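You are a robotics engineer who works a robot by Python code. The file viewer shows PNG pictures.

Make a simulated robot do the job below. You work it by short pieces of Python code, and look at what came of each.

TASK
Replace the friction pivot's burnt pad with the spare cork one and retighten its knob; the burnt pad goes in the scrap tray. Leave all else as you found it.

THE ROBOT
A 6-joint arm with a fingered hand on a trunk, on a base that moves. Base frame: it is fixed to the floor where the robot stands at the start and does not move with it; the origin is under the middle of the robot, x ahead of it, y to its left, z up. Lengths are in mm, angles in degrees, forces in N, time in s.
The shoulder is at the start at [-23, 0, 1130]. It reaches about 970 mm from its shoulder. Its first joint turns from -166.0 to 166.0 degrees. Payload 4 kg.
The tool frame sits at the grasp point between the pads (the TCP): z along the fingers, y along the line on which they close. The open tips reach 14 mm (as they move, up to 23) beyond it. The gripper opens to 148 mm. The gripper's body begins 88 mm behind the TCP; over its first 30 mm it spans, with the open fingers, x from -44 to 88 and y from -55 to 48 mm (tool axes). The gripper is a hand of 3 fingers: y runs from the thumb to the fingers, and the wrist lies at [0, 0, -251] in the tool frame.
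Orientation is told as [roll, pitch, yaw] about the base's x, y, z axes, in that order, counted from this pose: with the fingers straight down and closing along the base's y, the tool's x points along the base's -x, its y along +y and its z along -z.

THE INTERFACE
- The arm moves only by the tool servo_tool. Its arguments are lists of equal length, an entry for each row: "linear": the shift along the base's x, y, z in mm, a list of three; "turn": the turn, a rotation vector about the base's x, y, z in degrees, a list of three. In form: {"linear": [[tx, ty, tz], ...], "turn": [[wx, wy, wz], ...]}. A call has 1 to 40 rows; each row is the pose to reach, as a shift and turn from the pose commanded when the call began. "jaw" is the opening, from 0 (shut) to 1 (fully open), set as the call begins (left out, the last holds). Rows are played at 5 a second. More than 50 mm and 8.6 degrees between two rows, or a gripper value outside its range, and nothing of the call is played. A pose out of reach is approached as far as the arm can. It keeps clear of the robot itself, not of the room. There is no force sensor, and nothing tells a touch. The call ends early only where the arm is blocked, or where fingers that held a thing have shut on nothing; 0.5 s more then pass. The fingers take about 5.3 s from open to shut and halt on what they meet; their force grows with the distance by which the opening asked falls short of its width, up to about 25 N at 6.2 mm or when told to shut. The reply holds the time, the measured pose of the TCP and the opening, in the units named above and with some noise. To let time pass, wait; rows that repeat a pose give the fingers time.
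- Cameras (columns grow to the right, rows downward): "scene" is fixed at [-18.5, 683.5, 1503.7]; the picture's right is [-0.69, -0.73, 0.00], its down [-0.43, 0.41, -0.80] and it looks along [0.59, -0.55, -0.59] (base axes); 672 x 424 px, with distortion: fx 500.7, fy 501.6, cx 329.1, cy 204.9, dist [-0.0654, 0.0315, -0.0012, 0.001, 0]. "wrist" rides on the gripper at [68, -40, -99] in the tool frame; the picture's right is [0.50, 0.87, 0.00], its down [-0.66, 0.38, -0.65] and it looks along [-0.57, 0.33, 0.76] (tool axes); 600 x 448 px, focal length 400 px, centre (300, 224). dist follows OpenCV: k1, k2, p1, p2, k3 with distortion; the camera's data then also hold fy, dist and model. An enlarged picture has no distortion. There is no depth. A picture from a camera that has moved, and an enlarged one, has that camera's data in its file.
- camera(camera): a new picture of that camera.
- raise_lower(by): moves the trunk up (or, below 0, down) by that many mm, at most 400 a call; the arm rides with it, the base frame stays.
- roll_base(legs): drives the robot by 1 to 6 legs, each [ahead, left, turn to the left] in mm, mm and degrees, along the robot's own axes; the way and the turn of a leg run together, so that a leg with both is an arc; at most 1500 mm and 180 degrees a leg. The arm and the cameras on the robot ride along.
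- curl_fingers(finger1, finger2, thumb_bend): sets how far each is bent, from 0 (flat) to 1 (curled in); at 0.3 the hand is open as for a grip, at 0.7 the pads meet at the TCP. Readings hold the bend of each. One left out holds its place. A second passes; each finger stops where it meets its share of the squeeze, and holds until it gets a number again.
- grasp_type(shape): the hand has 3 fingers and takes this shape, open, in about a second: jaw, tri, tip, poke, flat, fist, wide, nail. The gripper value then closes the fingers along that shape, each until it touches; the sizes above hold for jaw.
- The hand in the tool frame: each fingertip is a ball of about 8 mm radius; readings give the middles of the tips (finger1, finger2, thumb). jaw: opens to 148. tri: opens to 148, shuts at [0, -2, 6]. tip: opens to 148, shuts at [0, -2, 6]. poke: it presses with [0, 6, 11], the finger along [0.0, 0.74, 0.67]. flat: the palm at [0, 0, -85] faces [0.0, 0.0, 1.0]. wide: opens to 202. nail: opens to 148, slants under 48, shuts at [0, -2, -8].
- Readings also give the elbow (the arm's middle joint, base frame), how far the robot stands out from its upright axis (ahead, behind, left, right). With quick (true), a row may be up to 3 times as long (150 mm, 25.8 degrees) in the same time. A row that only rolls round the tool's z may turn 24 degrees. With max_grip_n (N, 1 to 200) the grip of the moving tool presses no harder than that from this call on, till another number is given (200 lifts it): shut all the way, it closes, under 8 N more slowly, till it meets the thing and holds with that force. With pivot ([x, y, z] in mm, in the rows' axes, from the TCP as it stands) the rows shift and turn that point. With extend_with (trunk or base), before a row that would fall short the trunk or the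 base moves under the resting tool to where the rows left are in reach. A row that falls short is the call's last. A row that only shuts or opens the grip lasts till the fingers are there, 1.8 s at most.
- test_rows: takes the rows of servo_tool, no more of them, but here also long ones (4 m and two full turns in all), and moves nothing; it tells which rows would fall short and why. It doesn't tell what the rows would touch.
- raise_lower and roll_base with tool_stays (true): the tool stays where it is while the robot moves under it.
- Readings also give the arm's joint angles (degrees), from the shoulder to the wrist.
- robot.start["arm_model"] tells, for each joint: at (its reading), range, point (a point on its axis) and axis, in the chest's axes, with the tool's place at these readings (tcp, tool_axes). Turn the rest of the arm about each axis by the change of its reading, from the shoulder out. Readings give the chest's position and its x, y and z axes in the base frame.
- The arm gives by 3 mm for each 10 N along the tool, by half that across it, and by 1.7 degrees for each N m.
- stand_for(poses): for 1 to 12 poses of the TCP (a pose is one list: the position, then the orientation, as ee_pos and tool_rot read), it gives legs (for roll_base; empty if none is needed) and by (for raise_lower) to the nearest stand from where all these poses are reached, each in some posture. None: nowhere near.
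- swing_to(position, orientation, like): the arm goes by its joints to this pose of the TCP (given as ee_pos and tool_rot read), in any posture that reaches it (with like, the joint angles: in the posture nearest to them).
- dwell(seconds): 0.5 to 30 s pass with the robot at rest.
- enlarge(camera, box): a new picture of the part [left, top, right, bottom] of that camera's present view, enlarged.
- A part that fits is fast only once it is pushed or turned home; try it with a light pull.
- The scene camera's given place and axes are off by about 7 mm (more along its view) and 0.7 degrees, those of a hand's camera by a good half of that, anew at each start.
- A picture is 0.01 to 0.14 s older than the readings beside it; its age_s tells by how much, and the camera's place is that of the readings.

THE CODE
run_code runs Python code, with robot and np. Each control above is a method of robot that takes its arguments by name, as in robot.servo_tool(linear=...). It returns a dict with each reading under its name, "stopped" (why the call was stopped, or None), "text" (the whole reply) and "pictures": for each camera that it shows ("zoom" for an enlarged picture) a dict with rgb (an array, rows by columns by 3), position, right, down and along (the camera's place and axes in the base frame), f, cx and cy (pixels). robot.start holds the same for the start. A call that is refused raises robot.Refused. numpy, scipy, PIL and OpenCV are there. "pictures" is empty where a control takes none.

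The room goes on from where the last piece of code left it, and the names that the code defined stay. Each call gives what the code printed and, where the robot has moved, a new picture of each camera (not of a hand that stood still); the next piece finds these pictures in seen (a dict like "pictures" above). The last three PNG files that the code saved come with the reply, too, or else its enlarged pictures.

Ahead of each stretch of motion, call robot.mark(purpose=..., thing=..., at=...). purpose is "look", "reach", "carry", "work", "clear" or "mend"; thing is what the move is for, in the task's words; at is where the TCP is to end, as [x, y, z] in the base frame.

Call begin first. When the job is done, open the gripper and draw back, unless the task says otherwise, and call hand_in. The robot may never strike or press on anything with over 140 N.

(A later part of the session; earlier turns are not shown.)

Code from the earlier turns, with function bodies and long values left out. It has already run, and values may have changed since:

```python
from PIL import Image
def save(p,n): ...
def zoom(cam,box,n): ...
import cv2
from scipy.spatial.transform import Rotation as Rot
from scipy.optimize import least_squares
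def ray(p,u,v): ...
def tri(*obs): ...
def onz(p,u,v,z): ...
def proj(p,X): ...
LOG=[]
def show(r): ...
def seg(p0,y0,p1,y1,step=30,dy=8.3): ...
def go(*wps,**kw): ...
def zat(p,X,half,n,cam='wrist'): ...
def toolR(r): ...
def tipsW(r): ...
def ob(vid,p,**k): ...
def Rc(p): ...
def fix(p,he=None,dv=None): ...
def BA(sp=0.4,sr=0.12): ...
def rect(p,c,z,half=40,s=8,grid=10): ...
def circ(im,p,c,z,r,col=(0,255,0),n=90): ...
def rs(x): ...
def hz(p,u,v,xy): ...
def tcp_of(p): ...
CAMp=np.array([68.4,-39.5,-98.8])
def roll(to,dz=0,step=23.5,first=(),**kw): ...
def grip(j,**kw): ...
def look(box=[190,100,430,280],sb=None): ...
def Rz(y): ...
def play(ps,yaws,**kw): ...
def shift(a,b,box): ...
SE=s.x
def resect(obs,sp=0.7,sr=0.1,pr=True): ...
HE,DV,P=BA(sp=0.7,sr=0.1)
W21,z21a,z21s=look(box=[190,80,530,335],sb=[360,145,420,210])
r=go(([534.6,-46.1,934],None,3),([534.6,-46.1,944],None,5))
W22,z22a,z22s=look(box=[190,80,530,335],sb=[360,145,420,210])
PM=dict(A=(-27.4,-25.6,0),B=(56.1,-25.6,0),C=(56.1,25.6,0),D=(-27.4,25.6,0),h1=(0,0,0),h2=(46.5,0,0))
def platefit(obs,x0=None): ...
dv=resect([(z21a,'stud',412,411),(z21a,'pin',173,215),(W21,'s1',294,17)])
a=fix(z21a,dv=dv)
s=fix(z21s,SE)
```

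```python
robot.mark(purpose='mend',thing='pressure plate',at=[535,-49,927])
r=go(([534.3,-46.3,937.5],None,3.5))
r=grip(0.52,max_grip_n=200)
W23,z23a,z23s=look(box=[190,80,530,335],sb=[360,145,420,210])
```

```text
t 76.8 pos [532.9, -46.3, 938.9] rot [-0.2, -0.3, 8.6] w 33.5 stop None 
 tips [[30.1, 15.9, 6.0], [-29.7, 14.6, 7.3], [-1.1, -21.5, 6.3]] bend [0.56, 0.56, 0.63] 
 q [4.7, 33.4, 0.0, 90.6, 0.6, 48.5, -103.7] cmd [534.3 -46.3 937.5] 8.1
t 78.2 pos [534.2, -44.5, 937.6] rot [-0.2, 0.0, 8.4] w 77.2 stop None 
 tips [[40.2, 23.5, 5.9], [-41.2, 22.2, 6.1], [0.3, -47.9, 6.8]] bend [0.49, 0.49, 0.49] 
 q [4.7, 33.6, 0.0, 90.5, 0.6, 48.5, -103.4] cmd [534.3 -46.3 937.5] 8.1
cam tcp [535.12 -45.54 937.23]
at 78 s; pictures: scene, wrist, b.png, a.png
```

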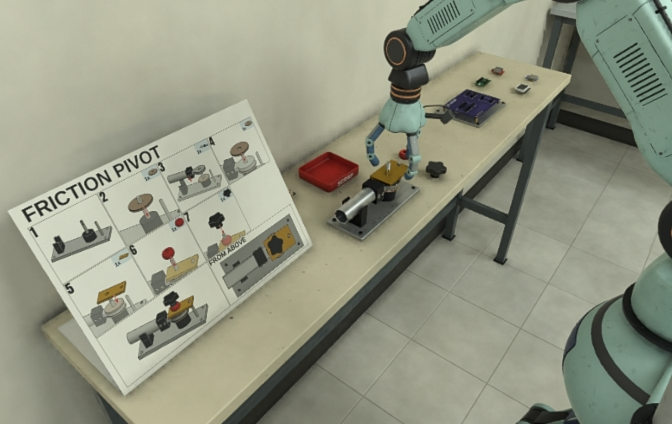

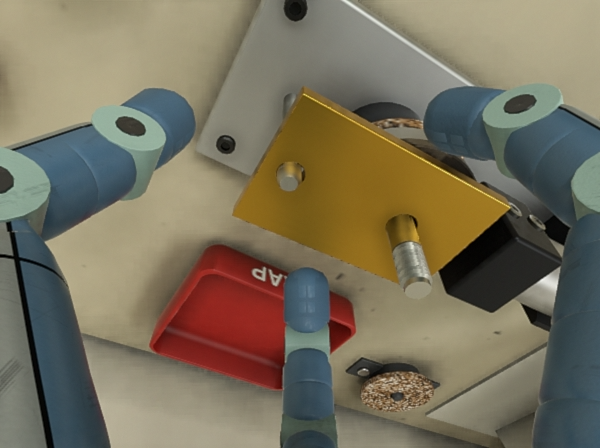

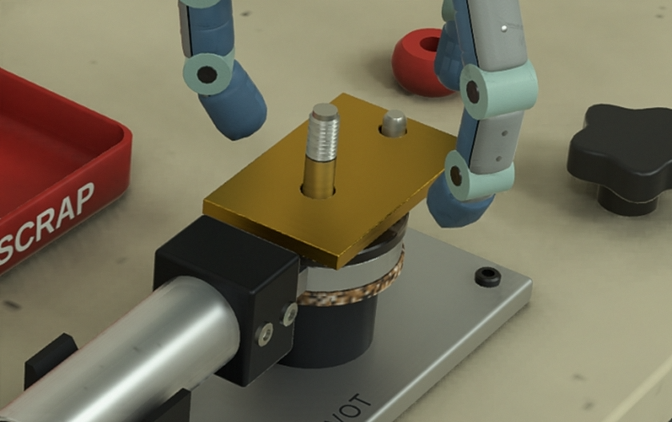

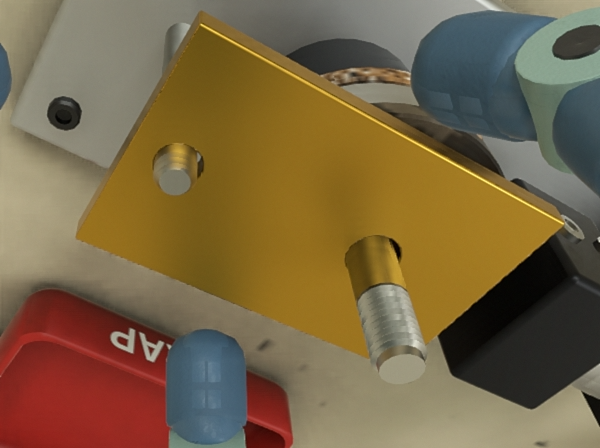

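```python
r=go(([536.2,-49.0,926.0],8.4,4))
r=robot.curl_fingers(finger1=0.62,finger2=0.62);show(r);LOG.append(r)
W24,z24a,z24s=look(box=[190,80,530,335],sb=[360,145,420,210])
```

```text
t 79.2 pos [535.8, -47.3, 925.8] rot [-0.2, 0.0, 8.4] w 77.6 stop None 
 tips [[40.2, 23.5, 5.9], [-41.2, 22.2, 6.1], [0.3, -47.9, 6.8]] bend [0.49, 0.49, 0.49] 
 q [4.9, 34.9, 0.0, 90.2, 0.7, 47.4, -103.7] cmd [536.2 -49.  926. ] 8.4
t 80.2 pos [535.2, -47.3, 923.9] rot [-0.2, 0.0, 8.4] w 55.0 stop None 
 tips [[30.7, 16.5, 8.8], [-30.0, 15.0, 8.6], [0.3, -47.9, 6.8]] bend [0.55, 0.56, 0.49] 
 q [4.9, 35.0, 0.0, 90.3, 0.6, 47.3, -103.7] cmd [536.2 -49.  926. ] 8.4
cam tcp [535.78 -47.71 924.46]
at 80 s; pictures: scene, wrist, b.png, a.png
```

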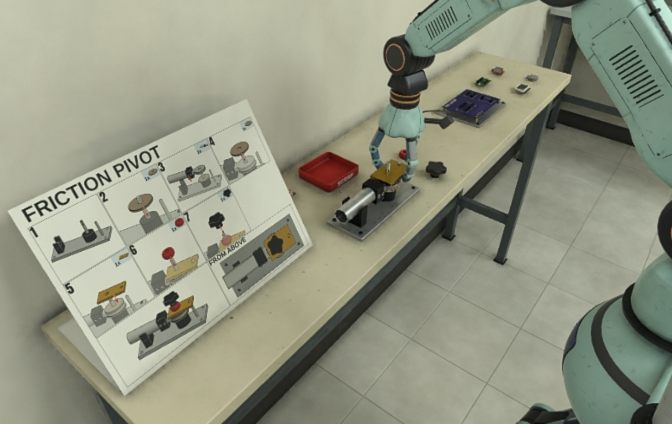

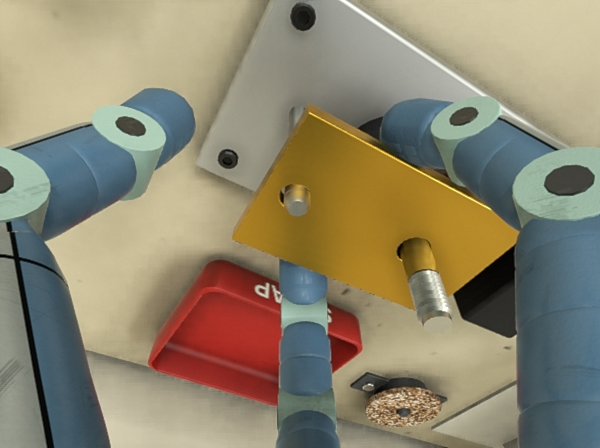

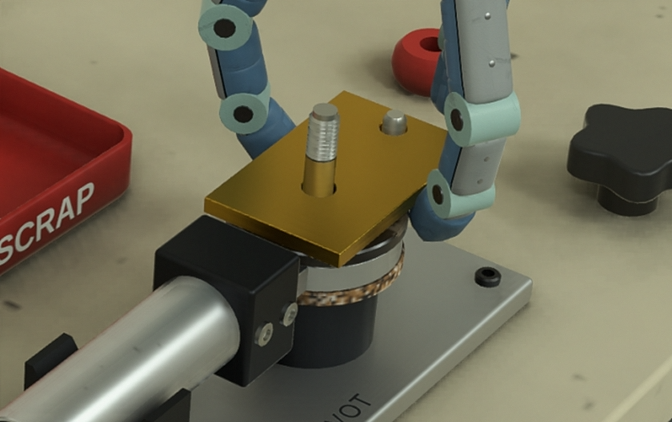

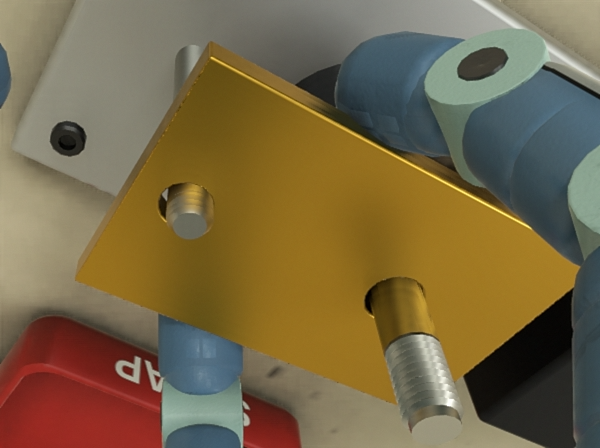

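```python
r=robot.curl_fingers(thumb_bend=0.655);show(r);LOG.append(r)
W25,z25a,z25s=look(box=[190,80,530,335],sb=[360,145,420,210])
```

```text
t 81.1 pos [536.7, -46.5, 924.7] rot [-0.2, 0.0, 8.4] w 28.5 stop None 
 tips [[28.3, 14.9, 8.9], [-27.8, 14.9, 8.0], [-0.6, -17.8, 6.4]] bend [0.56, 0.57, 0.65] 
 q [4.9, 34.9, 0.0, 90.3, 0.6, 47.3, -103.7] cmd [536.2 -49.  926. ] 8.4
cam tcp [535.64 -48.77 925.52]
at 81 s; pictures: scene, wrist, b.png, a.png
```

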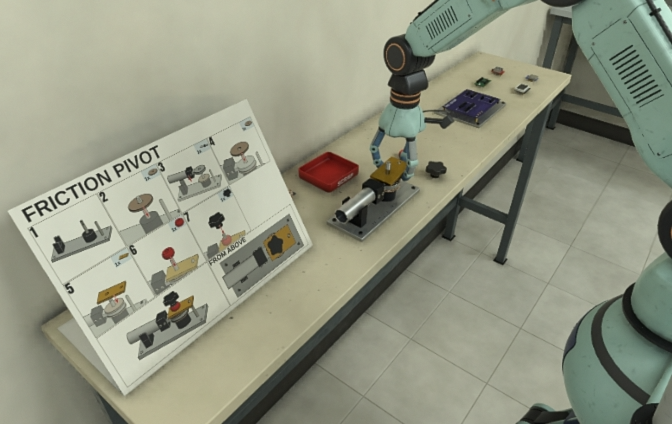

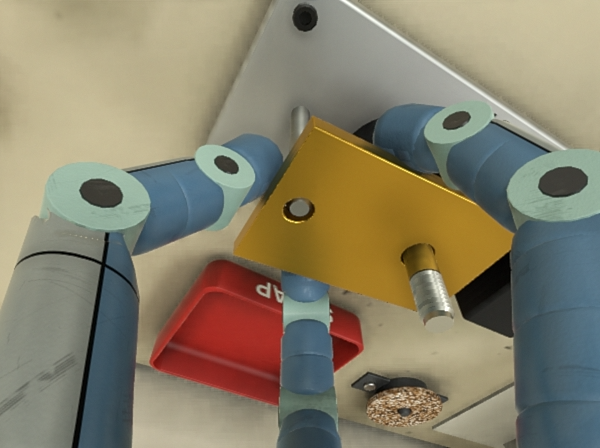

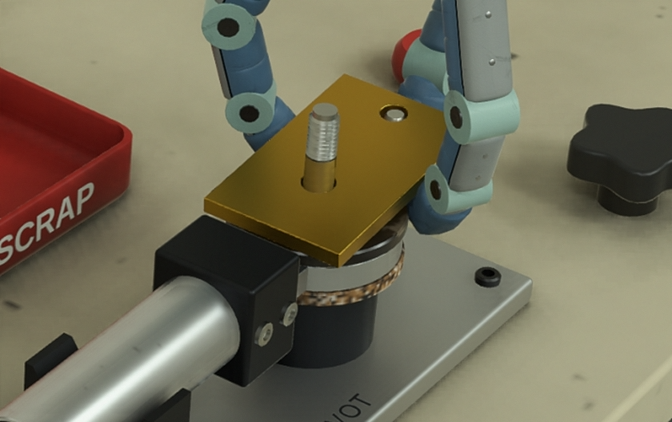

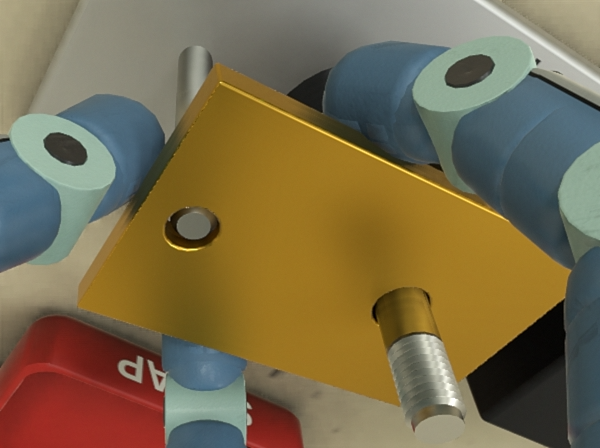

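```python
robot.mark(purpose='mend',thing='pressure plate',at=[528,-2,928])
r=robot.curl_fingers(finger1=0.475,finger2=0.475,thumb_bend=0.34);show(r);LOG.append(r)
tp=np.array(r['fingertips'])
if tp[2,1]<-70 and abs(tp[:2,0]).min()>40.5:
    r=go(([529.0,-7,928.5],8.2,14),([528.3,-2.0,928.5],8.2,5))
W26,z26a,z26s=look(box=[130,50,470,305],sb=[360,145,420,210])
```

```text
t 82.4 pos [536.6, -46.4, 925.2] rot [-0.2, 0.0, 8.4] w 96.6 stop None 
 tips [[44.6, 25.6, 6.4], [-43.8, 24.7, 7.1], [0.2, -77.2, 5.9]] bend [0.47, 0.47, 0.36] 
 q [4.9, 34.9, 0.0, 90.3, 0.7, 47.4, -103.7] cmd [536.2 -49.  926. ] 8.4
t 84.0 pos [527.7, -1.5, 926.9] rot [-0.2, 0.0, 8.4] w 96.5 stop None 
 tips [[44.6, 25.6, 6.4], [-44.6, 25.0, 5.7], [0.2, -77.2, 5.9]] bend [0.47, 0.47, 0.36] 
 q [0.1, 33.6, 0.0, 92.7, -0.2, 46.3, -98.3] cmd [528.3  -2.  928.5] 8.2
cam tcp [528.64  -1.99 925.73]
at 84 s; pictures: scene, wrist, b.png, a.png
```

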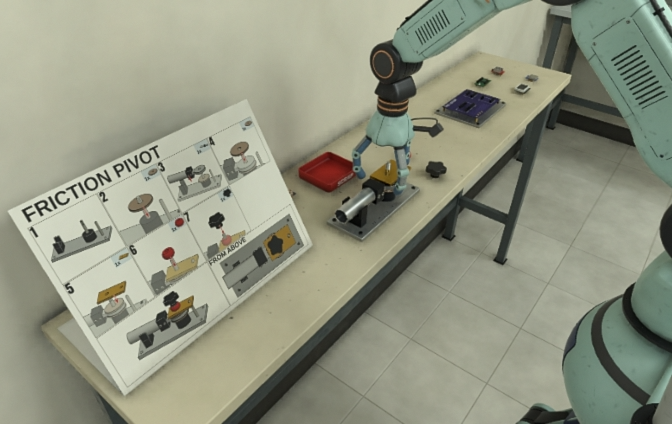

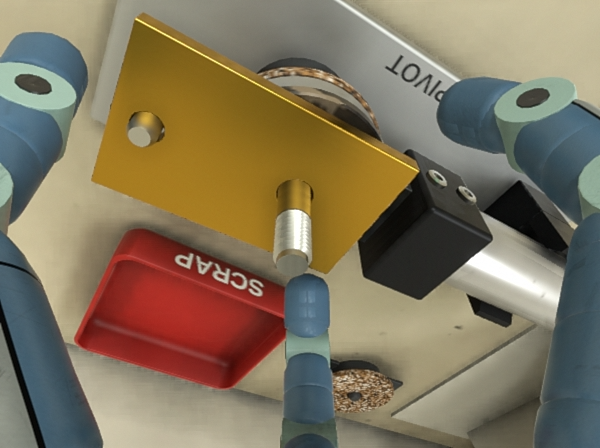

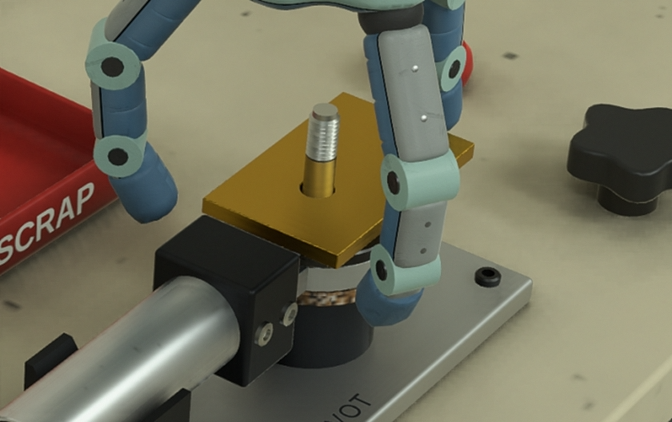

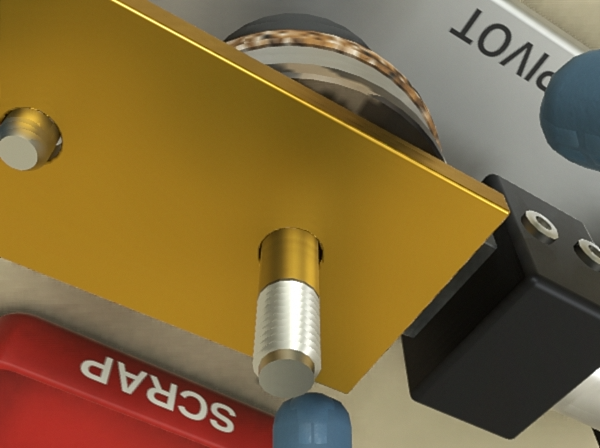

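```python
dv=resect([(z26a,'stud',286,380),(z26a,'pin',17,153)])
a=fix(z26a,dv=dv);s=fix(z26s,SE);w=fix(W26,dv=dv)
x,o=platefit([(a,'A',509,212),(a,'D',345,395),(w,'B',135,20),(w,'C',91,179),(s,'C',343,92),(s,'D',202,198),(s,'A',335,254),(s,'B',474,144)])
def intool(W,dv,X):
    t,R=tcp_of(W);R=Rot.from_rotvec(dv[3:],degrees=True).as_matrix()@R;t=np.array(W['position'])+dv[:3]-R@CAMp
    return (np.array(X)-t)@R,t
for n in o: print(n,intool(W26,dv,o[n])[0])
print(intool(W26,dv,P['stud']))
im=s['rgb'].copy();t=intool(W26,dv,P['stud'])[1]
for q in t+np.array(r['fingertips'])@toolR(r).T:
    u,v=proj(s,q);cv2.circle(im,(int(u*8),int(v*8)),int(8*8*s['f']/((q-s['position'])@s['along'])),(255,255,0),1,cv2.LINE_AA,3)
Image.fromarray(cv2.resize(im,None,fx=2,fy=2)).save('a.png')
```

```text
dv [-0.55  0.47  0.12 -0.01  0.    0.03] res [ 0.73 -0.32 -0.48  0.32]
plate [528.97  -5.73 924.57   0.32   0.04 -81.29] res [-1.5   2.12  0.9  -0.75  0.61 -1.17  0.03  1.31 -0.16  0.04  0.59 -0.03  2.11  1.25  0.02  0.04]
{'A': array([499.51,  17.48, 924.45]), 'B': array([512.15, -65.06, 924.38]), 'C': array([562.76, -57.31, 924.67]), 'D': array([550.12,  25.23, 924.74]), 'h1': array([528.97,  -5.73, 924.57]), 'h2': array([536.  , -51.69, 924.54])}
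A [25.46 22.95  1.24]
B [ 25.04 -60.54   1.7 ]
C [-26.16 -60.29   1.5 ]
D [-25.74  23.21   1.03]
h1 [-0.28 -4.32  1.29]
h2 [ -0.51 -50.82   1.55]
(array([ -0.2 ,  -4.63, -28.85]), array([528.06,  -1.49, 925.84]))
at 84 s; pictures: a.png
```

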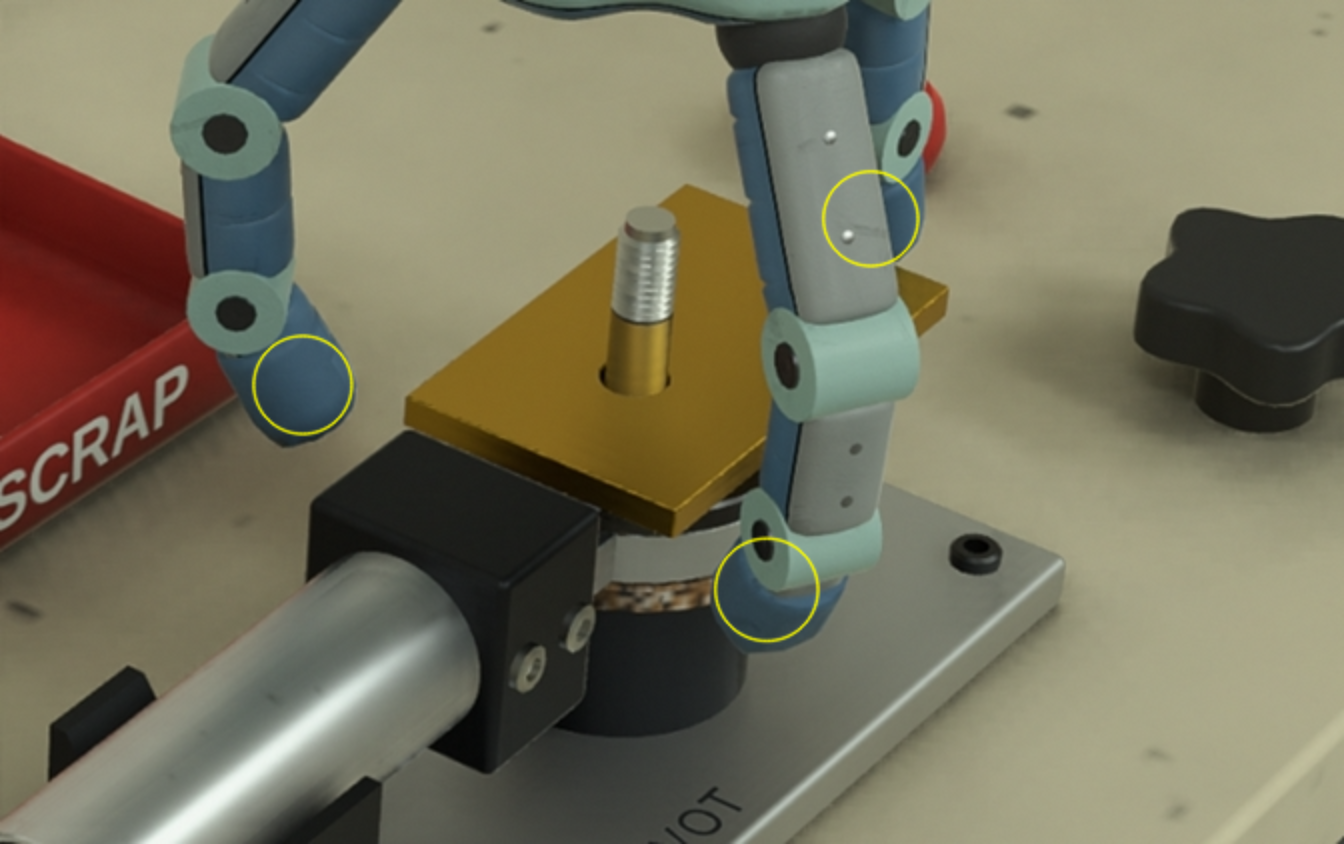

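```python
r=go(([528.5,-2.0,930.6],8.2,5))
r=robot.curl_fingers(finger1=0.60,finger2=0.60,thumb_bend=0.415);show(r);LOG.append(r)
W27,z27a,z27s=look(box=[90,50,430,305],sb=[360,145,420,210])
```

```text
t 84.6 pos [527.7, -0.8, 930.0] rot [-0.2, 0.0, 8.4] w 96.5 stop None 
 tips [[44.6, 25.6, 6.4], [-44.6, 25.0, 5.7], [0.2, -77.2, 5.9]] bend [0.47, 0.47, 0.36] 
 q [0.1, 33.3, 0.0, 92.6, -0.2, 46.6, -98.3] cmd [528.5  -2.  930.6] 8.2
t 85.9 pos [529.6, -2.0, 929.8] rot [-0.1, 0.0, 8.4] w 72.4 stop None 
 tips [[30.6, 16.5, 7.0], [-31.5, 16.1, 8.8], [-0.3, -65.2, 7.2]] bend [0.55, 0.54, 0.45] 
 q [0.2, 33.3, 0.0, 92.5, -0.2, 46.7, -98.5] cmd [528.5  -2.  930.6] 8.2
cam tcp [528.3   -4.04 930.41]
at 86 s; pictures: scene, wrist, b.png, a.png
```

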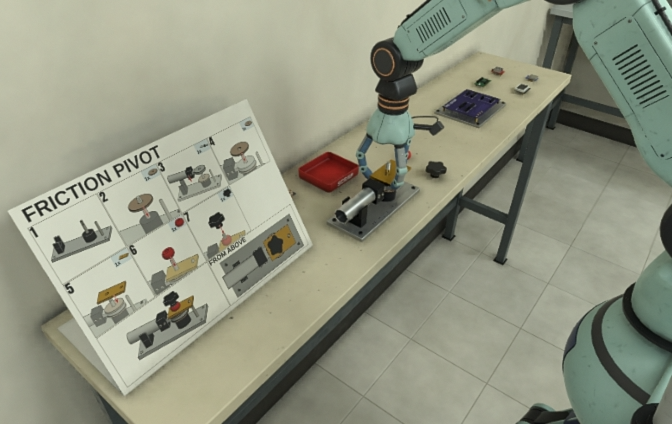

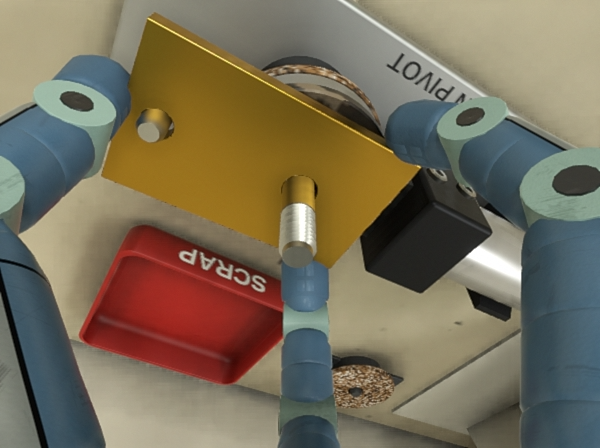

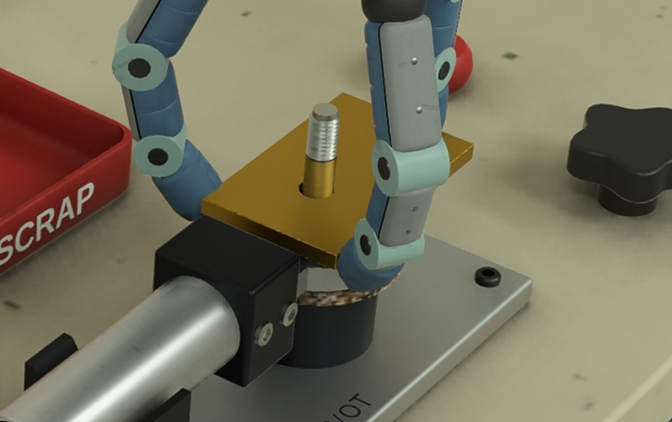

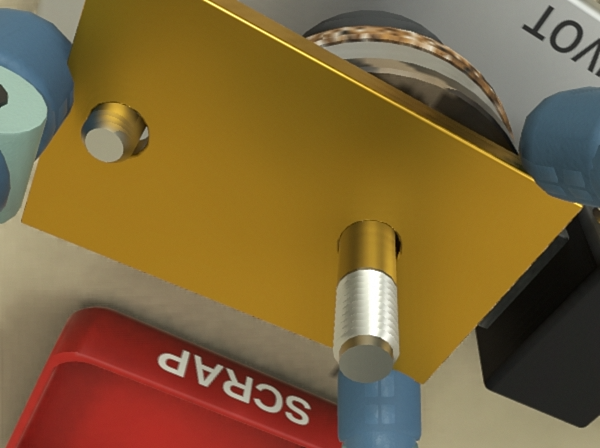

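```python
robot.mark(purpose='carry',thing='pressure plate',at=[611,-156,887])
r=go(([528.6,-3.2,931.6],None,2),([528.6,-3.4,936.5],None,2.5))
W28,z28a,z28s=look(box=[90,50,430,305],sb=[360,145,420,210])
```

```text
t 87.0 pos [529.3, -3.6, 933.6] rot [-0.2, 0.1, 8.3] w 71.7 stop None 
 tips [[30.6, 16.5, 7.0], [-31.5, 16.1, 8.8], [0.9, -63.3, 8.9]] bend [0.54, 0.54, 0.49] 
 q [0.3, 33.0, 0.0, 92.3, -0.2, 47.3, -98.5] cmd [528.6  -3.4 936.5] 8.2
cam tcp [529.25  -4.99 933.1 ]
at 87 s; pictures: scene, wrist, b.png, a.png
```

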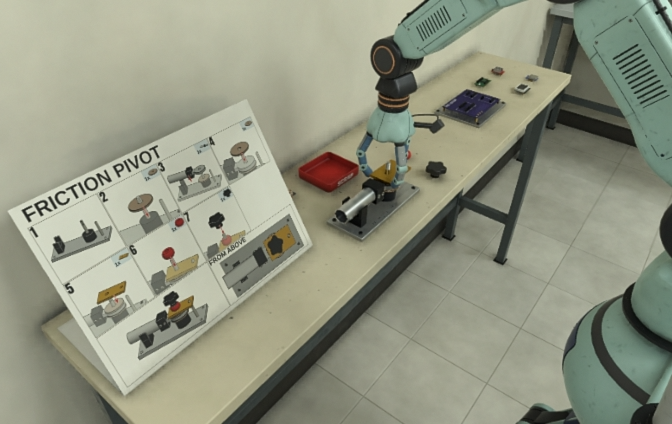

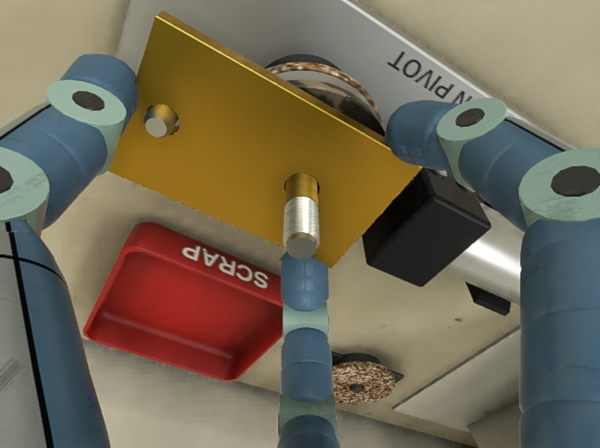

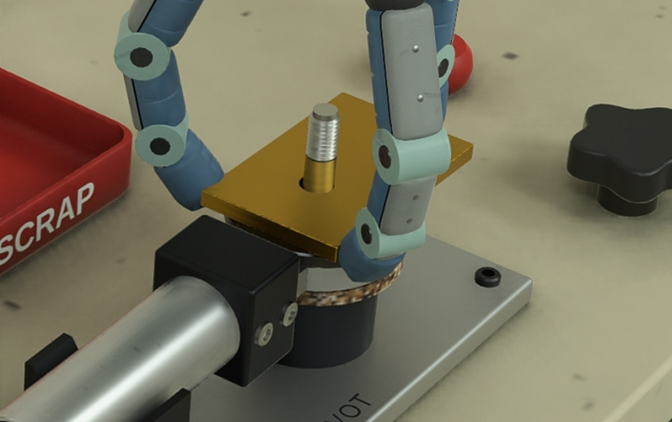

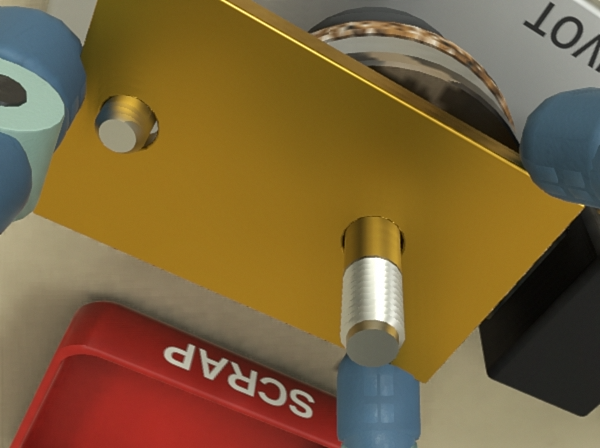

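```python
for W,za,zs_,ob_,st,pn in ((W27,z27a,z27s,dict(A=(581,205),D=(425,384),C=(21,222),B=(149,19),sC=(343,93),sD=(202,200),sB=(473,144)),(365,364),(104,146)),(W28,z28a,z28s,dict(A=(584,207),D=(427,382),C=(33,213),B=(158,17),sC=(343,93),sD=(202,192),sB=(473,144)),(372,348),(117,136))):
    dv=resect([(za,'stud',*st),(za,'pin',*pn)])
    a=fix(za,dv=dv);s=fix(zs_,SE);w=fix(W,dv=dv)
    x,o=platefit([(a,n,*ob_[n]) for n in 'ADC']+[(w,'B',*ob_['B'])]+[(s,n,*ob_['s'+n]) for n in 'CDB'])
    for n in ('h1','h2'): print(n,intool(W,dv,o[n])[0])
    print(intool(W,dv,P['stud']))
```

```text
dv [-0.42  0.95 -0.24  0.02  0.01  0.04] res [ 0.29 -0.3   0.11  0.33]
plate [528.49  -5.28 924.79   0.59  -0.15 -81.17] res [-0.07 -0.11 -1.64 -0.84  2.25  0.34 -0.08  0.41 -0.22 -1.31  0.81 -1.39  1.14  0.19]
{'A': array([498.99,  17.86, 924.45]), 'B': array([511.8 , -64.65, 924.67]), 'C': array([562.39, -56.79, 925.2 ]), 'D': array([549.58,  25.72, 924.98]), 'h1': array([528.49,  -5.28, 924.79]), 'h2': array([535.62, -51.23, 924.91])}
h1 [-0.31 -2.32  5.4 ]
h2 [ -0.61 -48.81   5.42]
(array([ -0.61,  -3.09, -24.53]), array([527.84,  -3.02, 930.18]))
dv [-0.57  1.1   0.23  0.03  0.01  0.04] res [ 0.65 -0.05 -0.17  0.19]
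plate [529.1   -5.17 926.46   0.26   1.46 -81.64] res [ 0.35 -0.67 -1.37  0.13  1.83 -0.52 -0.51  0.07 -0.37 -1.57 -0.61 -0.58  0.4  -0.3 ]
{'A': array([499.8 ,  18.21, 927.05]), 'B': array([511.93, -64.37, 924.92]), 'C': array([562.58, -56.94, 925.15]), 'D': array([550.45,  25.65, 927.28]), 'h1': array([529.1 ,  -5.17, 926.46]), 'h2': array([535.86, -51.16, 925.28])}
h1 [-0.28 -1.4   6.88]
h2 [ -0.27 -47.88   8.27]
(array([  0.11,  -2.22, -21.36]), array([528.63,  -3.8 , 933.34]))
at 87 s; pictures: none, as the robot has not moved
```

```python
r=go(([528.9,-6.2,935.3],None,2))
W29,z29a,z29s=look(box=[90,50,430,305],sb=[360,145,420,210])
```

```text
t 87.6 pos [529.5, -5.0, 934.5] rot [-0.1, 0.0, 8.4] w 71.0 stop None 
 tips [[31.1, 18.2, 7.7], [-31.5, 16.1, 8.8], [0.5, -61.9, 9.2]] bend [0.54, 0.54, 0.5] 
 q [0.5, 33.2, 0.0, 92.2, -0.1, 47.3, -98.8] cmd [528.9  -6.2 935.3] 8.2
cam tcp [529.31  -5.41 932.99]
at 88 s; pictures: scene, wrist, b.png, a.png
```

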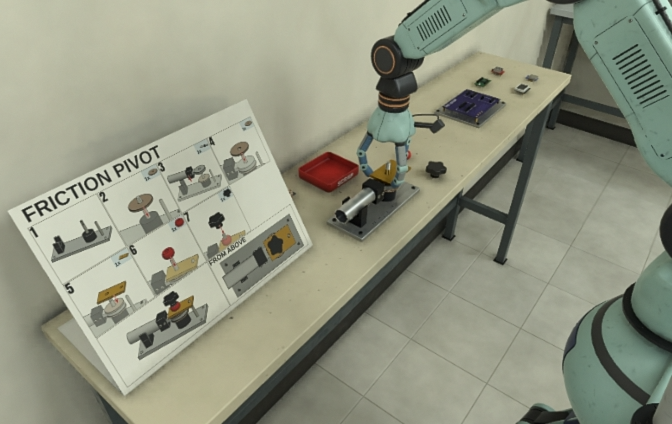

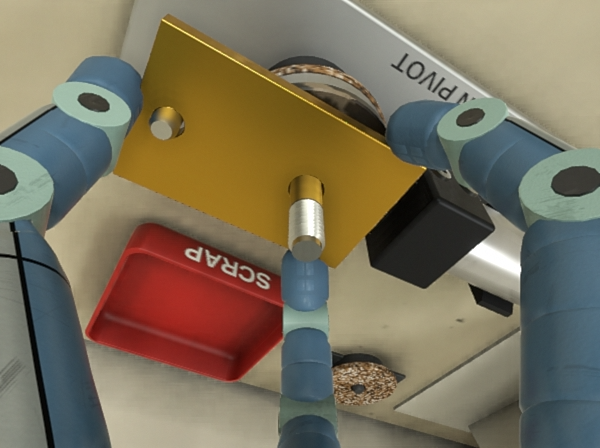

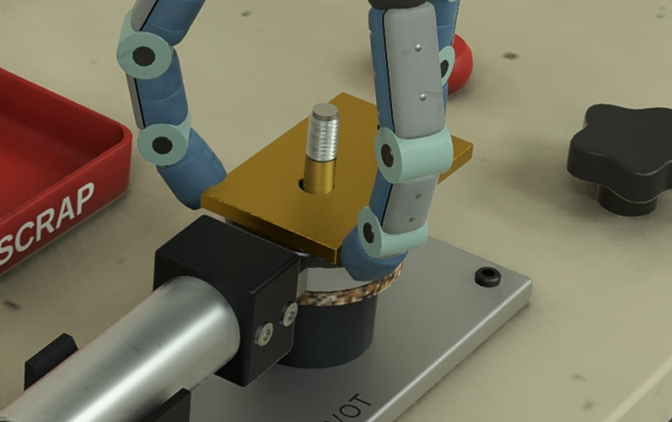

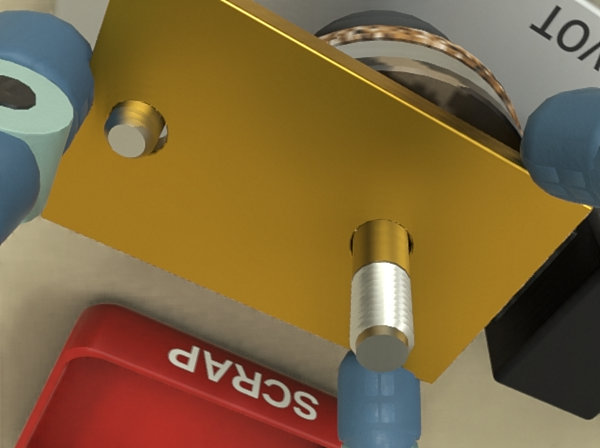

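```python
robot.mark(purpose='mend',thing='pressure plate',at=[529,-6,935])
r=robot.curl_fingers(thumb_bend=0.40);show(r);LOG.append(r)
W30,z30a,z30s=look(box=[90,50,430,305],sb=[360,145,420,210])
```

```text
t 88.5 pos [528.9, -4.3, 933.6] rot [-0.2, 0.0, 8.4] w 85.0 stop None 
 tips [[31.9, 16.1, 7.9], [-32.4, 15.6, 7.2], [-0.5, -78.9, 5.5]] bend [0.55, 0.55, 0.36] 
 q [0.4, 33.1, 0.0, 92.2, -0.1, 47.2, -98.7] cmd [528.9  -6.2 935.3] 8.2
cam tcp [529.75  -4.16 933.18]
at 88 s; pictures: scene, wrist, b.png, a.png
```

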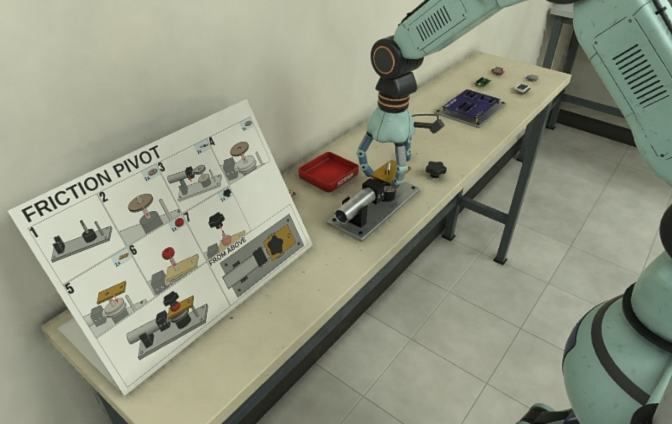

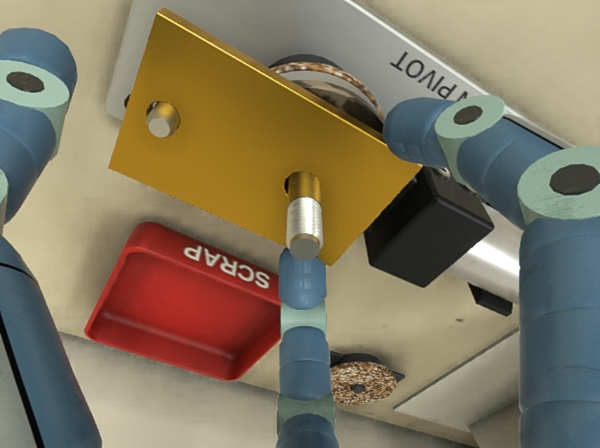

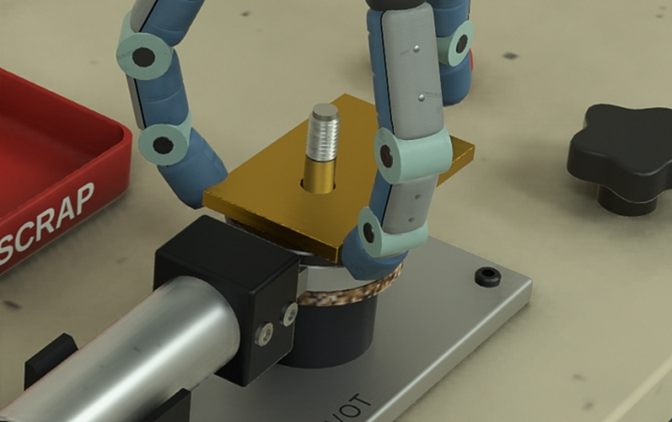

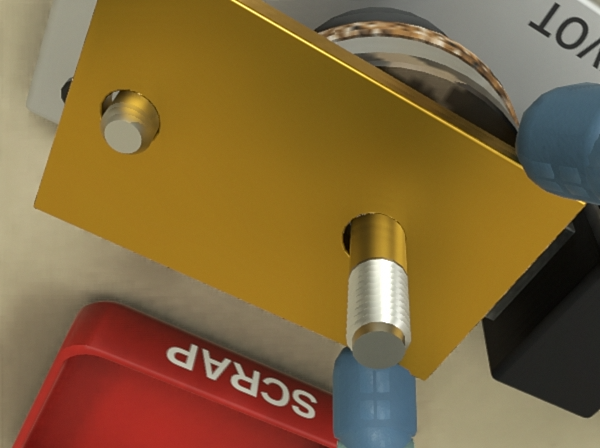

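```python
r=go(([529.3,-5.8,928.0],None,4))
r=robot.curl_fingers(thumb_bend=0.415);show(r);LOG.append(r)
W31,z31a,z31s=look(box=[90,50,430,305],sb=[360,145,420,210])
```

```text
t 89.2 pos [529.2, -4.3, 929.7] rot [-0.1, -0.1, 8.4] w 83.5 stop None 
 tips [[30.6, 15.6, 7.9], [-32.4, 15.6, 7.2], [0.3, -77.3, 5.8]] bend [0.55, 0.55, 0.36] 
 q [0.4, 33.4, 0.0, 92.4, 0.1, 46.6, -98.9] cmd [529.3  -5.8 928. ] 8.2
t 90.1 pos [528.9, -5.6, 928.2] rot [0.1, -0.2, 8.4] w 70.5 stop None 
 tips [[31.0, 16.8, 7.7], [-32.4, 15.6, 7.2], [-0.3, -64.0, 4.5]] bend [0.55, 0.55, 0.44] 
 q [0.5, 33.5, 0.0, 92.4, 0.2, 46.6, -99.1] cmd [529.3  -5.8 928. ] 8.2
cam tcp [528.17  -5.11 929.99]
at 90 s; pictures: scene, wrist, b.png, a.png
```

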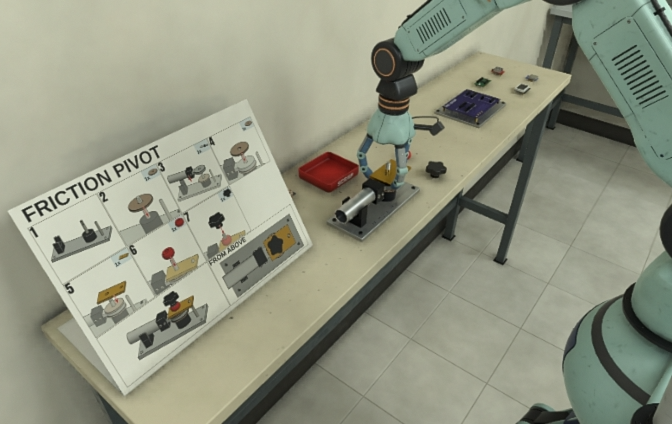

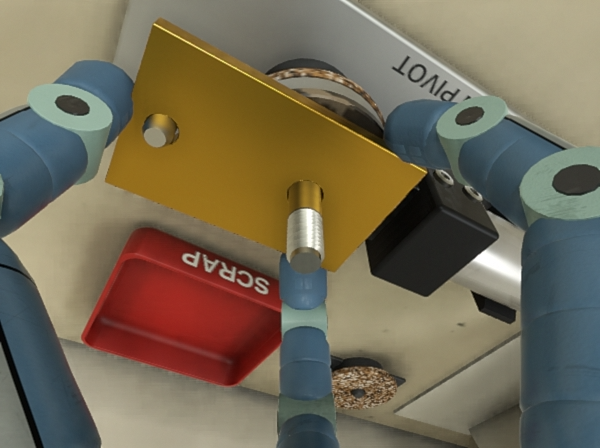

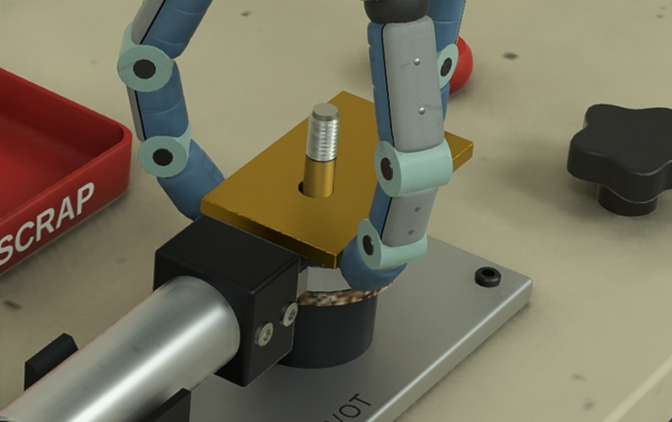

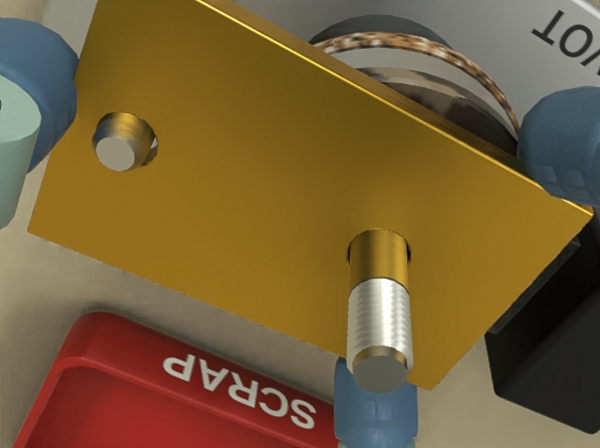

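```python
robot.mark(purpose='carry',thing='pressure plate',at=[611,-159,887])
r=go(([529.3,-8.0,930.0],None,4),([529.0,-8.2,935.0],None,2.5))
W32,z32a,z32s=look(box=[90,50,430,305],sb=[360,145,420,210])
z32b=zoom('wrist',[50,0,270,190],'c.png')
```

```text
t 91.3 pos [529.3, -8.0, 933.0] rot [-0.1, -0.1, 8.4] w 70.3 stop None 
 tips [[31.8, 18.0, 8.5], [-31.5, 17.7, 9.4], [0.4, -60.8, 4.9]] bend [0.54, 0.54, 0.45] 
 q [0.8, 33.1, 0.0, 92.2, 0.1, 47.3, -99.2] cmd [529.   -8.2 935. ] 8.2
cam tcp [528.49  -8.41 933.72]
at 91 s; pictures: scene, wrist, b.png, a.png, c.png
```

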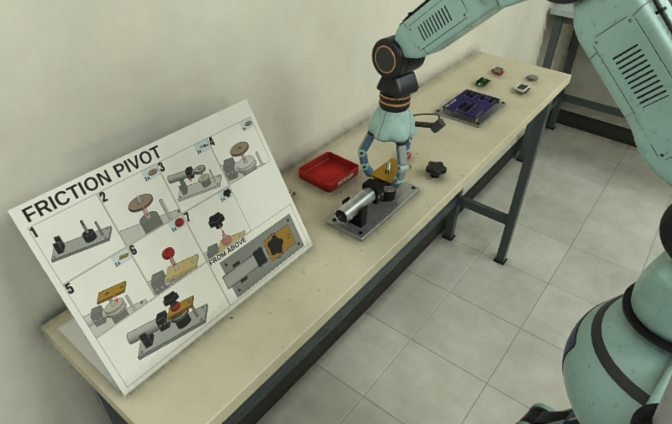

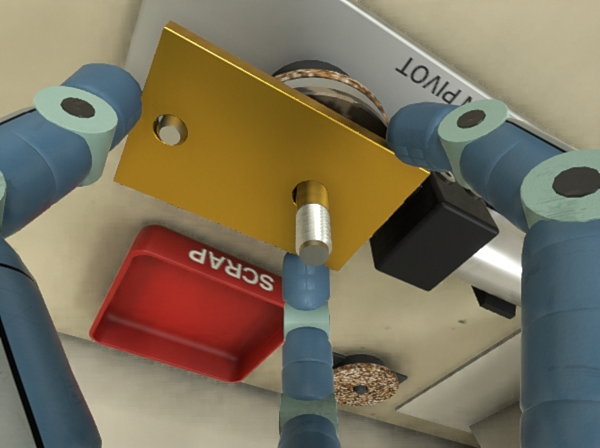

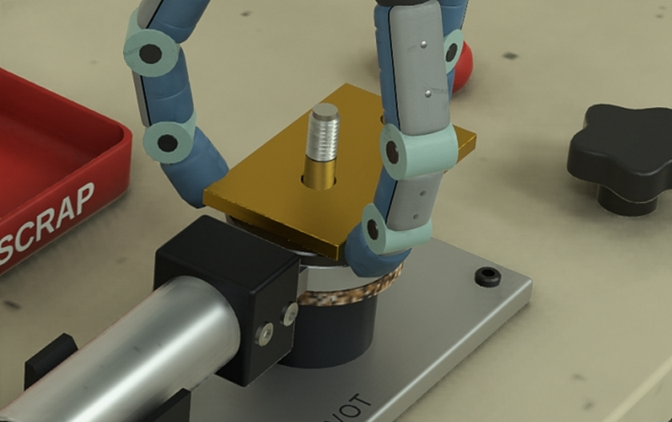

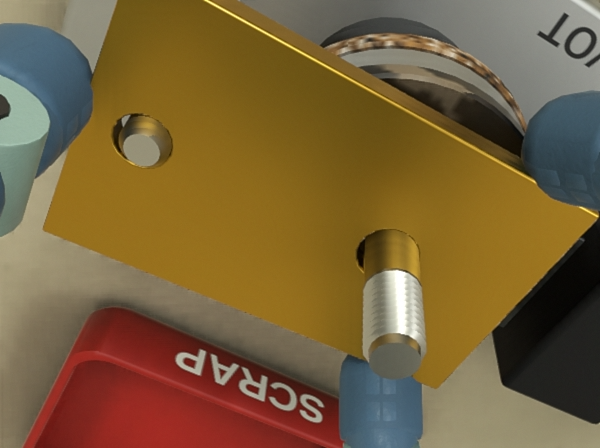

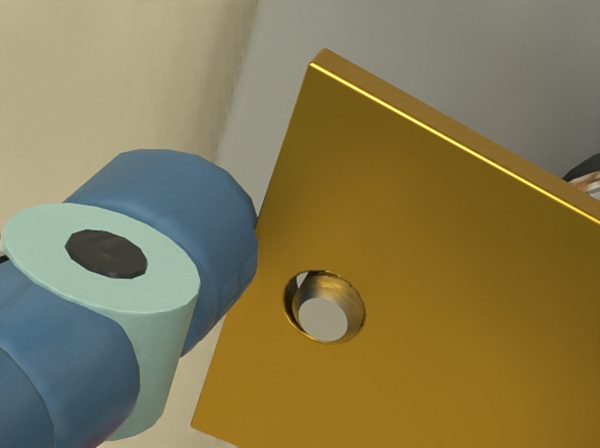

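```python
def pf(W,za,zs_,ob_,st,pn,r):
    dv=resect([(za,'stud',*st)]+([(za,'pin',*pn)] if pn else []))
    a=fix(za,dv=dv);s=fix(zs_,SE);w=fix(W,dv=dv)
    x,o=platefit([(dict(a=a,w=w,s=s)[k[0]],k[1:],*v) for k,v in ob_.items()])
    for n in o: print(n,intool(W,dv,o[n])[0],end=' ')
    print('\nstud in tool, tcp',intool(W,dv,P['stud']),r['fingertips']);return dv,o
pf(W31,z31a,z31s,dict(aA=(593,212),aD=(430,391),aC=(27,231),wB=(153,24),sC=(342,91),sD=(201,199),sB=(472,142)),(379,373),(115,153),LOG[-2])
_=pf(W32,z32a,z32s,dict(aA=(599,217),aD=(439,388),aC=(43,230),wB=(163,24),sC=(346,83),sD=(204,190),sB=(476,134),sA=(337,247)),(395,361),(141,150),LOG[-1])
```

```text
dv [ 0.4   0.19 -0.82 -0.01 -0.01  0.02] res [-0.25 -0.95  0.22  0.9 ]
plate [528.85  -5.54 925.24   0.45  -0.24 -81.22] res [-2.39  0.7   0.66 -1.39  2.59  0.32  0.5   0.94  0.74 -1.18  1.59 -2.11  2.07  0.02]
{'A': array([499.37,  17.63, 924.92]), 'B': array([512.11, -64.89, 925.27]), 'C': array([562.71, -57.07, 925.67]), 'D': array([549.96,  25.45, 925.33]), 'h1': array([528.85,  -5.54, 925.24]), 'h2': array([535.95, -51.49, 925.43])}
A [25.62 26.53  4.2 ] B [ 24.99 -56.96   3.81] C [-26.21 -56.57   3.53] D [-25.58  26.92   3.92] h1 [-0.18 -0.67  3.93] h2 [ -0.53 -47.17   3.71] 
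stud in tool, tcp (array([ -0.22,  -1.03, -25.54]), array([528.56,  -4.91, 929.17])) [[31.0, 16.8, 7.7], [-32.4, 15.6, 7.2], [-0.3, -64.0, 4.5]]
dv [ 0.29  0.39 -0.43  0.   -0.01  0.02] res [-0.1  -0.67  0.16  0.73]
plate [528.83  -6.42 927.93   0.06  -0.41 -81.66] res [-0.84 -1.3  -1.94  0.1   1.6  -0.35  2.38  3.51  0.57 -0.73  0.75 -0.95  1.64 -0.04  1.99 -0.97]
{'A': array([499.53,  16.98, 927.71]), 'B': array([511.63, -65.64, 928.31]), 'C': array([562.29, -58.22, 928.37]), 'D': array([550.19,  24.4 , 927.77]), 'h1': array([528.83,  -6.42, 927.93]), 'h2': array([535.57, -52.43, 928.27])}
A [25.29 28.98  5.55] B [ 25.39 -54.52   5.01] C [-25.81 -54.58   4.99] D [-25.91  28.92   5.54] h1 [-0.28  1.55  5.37] h2 [ -0.22 -44.95   5.06] 
stud in tool, tcp (array([ -0.41,   2.02, -21.41]), array([528.78,  -7.99, 933.3 ])) [[31.8, 18.0, 8.5], [-31.5, 17.7, 9.4], [0.4, -60.8, 4.9]]
at 91 s; pictures: none, as the robot has not moved
```

```python
r=go(([529.0,-7.6,939],None,4),([529.0,-7.6,959],None,5))
W33,z33a,z33s=look(box=[90,50,430,305],sb=[360,135,420,200])
print(shift(z32a,z33a,[20,180,90,250]))
```

```text
t 92.9 pos [529.2, -7.3, 957.8] rot [-0.1, -0.1, 8.4] w 70.2 stop None 
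 tips [[31.8, 18.0, 8.5], [-31.5, 17.7, 9.4], [0.1, -61.8, 5.1]] bend [0.55, 0.54, 0.45] 
 q [0.8, 30.9, 0.0, 91.5, 0.0, 50.1, -99.2] cmd [529.   -7.6 959. ] 8.2
cam tcp [529.27  -7.72 957.88]
(np.float32(-0.93), np.float32(-0.54), 0.979)
at 93 s; pictures: scene, wrist, b.png, a.png
```

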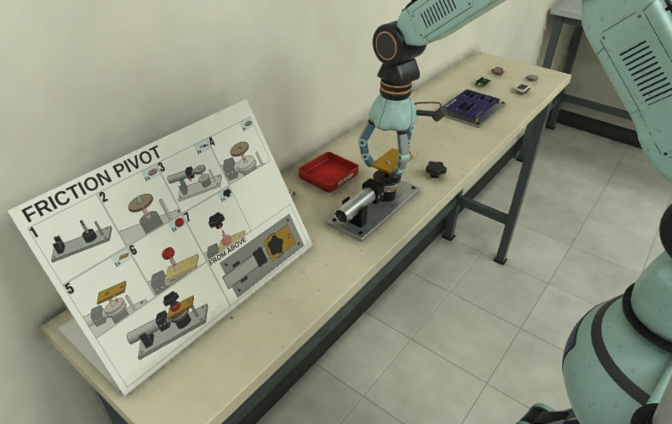

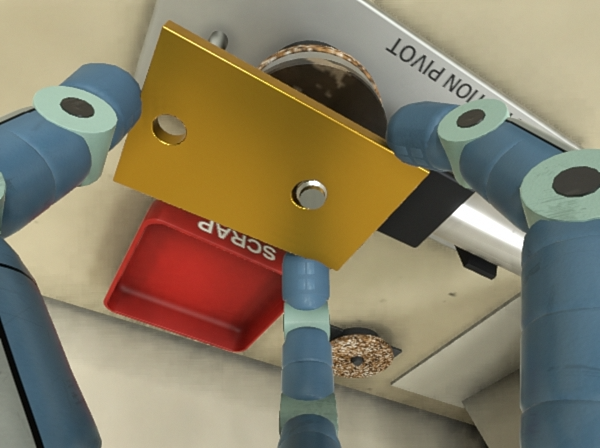

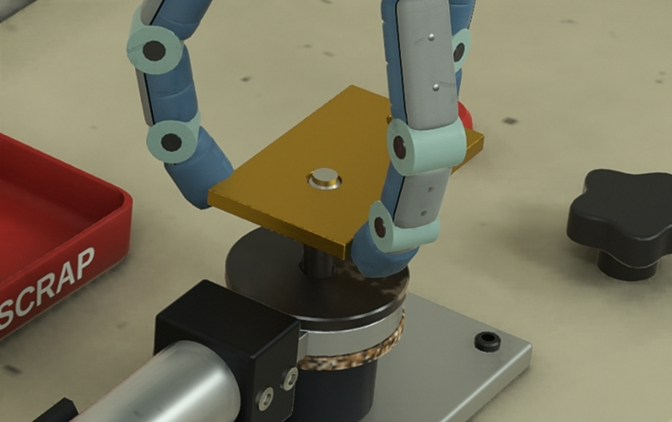

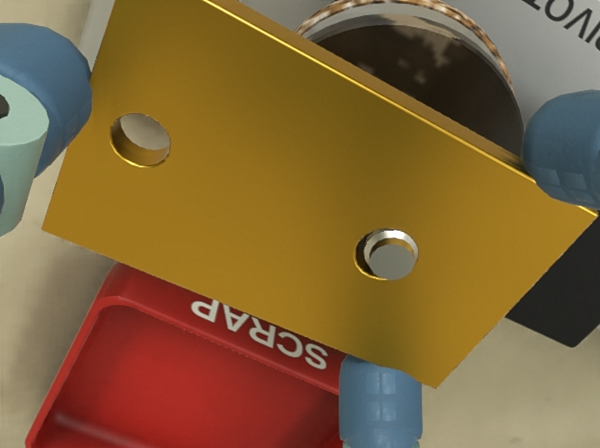

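```python
r=go(([529.0,-7.6,978],None,7),([534,-18,984],None,15),([556,-60,984],None,24),([592,-125,955],None,27),([608,-155,920],None,24),([611.3,-161,900],None,20),([611.3,-161,892],None,8))
W34,z34a,z34s=look(box=[90,50,430,305],sb=[365,115,435,175])
print(shift(z32a,z34a,[20,180,90,250]))
```

```text
t 96.3 pos [612.9, -162.4, 890.6] rot [-0.1, 0.0, 8.4] w 70.3 stop None 
 tips [[31.8, 18.0, 8.5], [-31.5, 17.7, 9.4], [0.1, -61.8, 5.1]] bend [0.55, 0.54, 0.45] 
 q [14.4, 51.9, 0.0, 62.8, 2.1, 58.2, -113.8] cmd [ 611.3 -161.   892. ] 8.2
cam tcp [ 611.58 -160.93  889.58]
(np.float32(-1.47), np.float32(-1.0), 0.89)
at 96 s; pictures: scene, wrist, b.png, a.png
```

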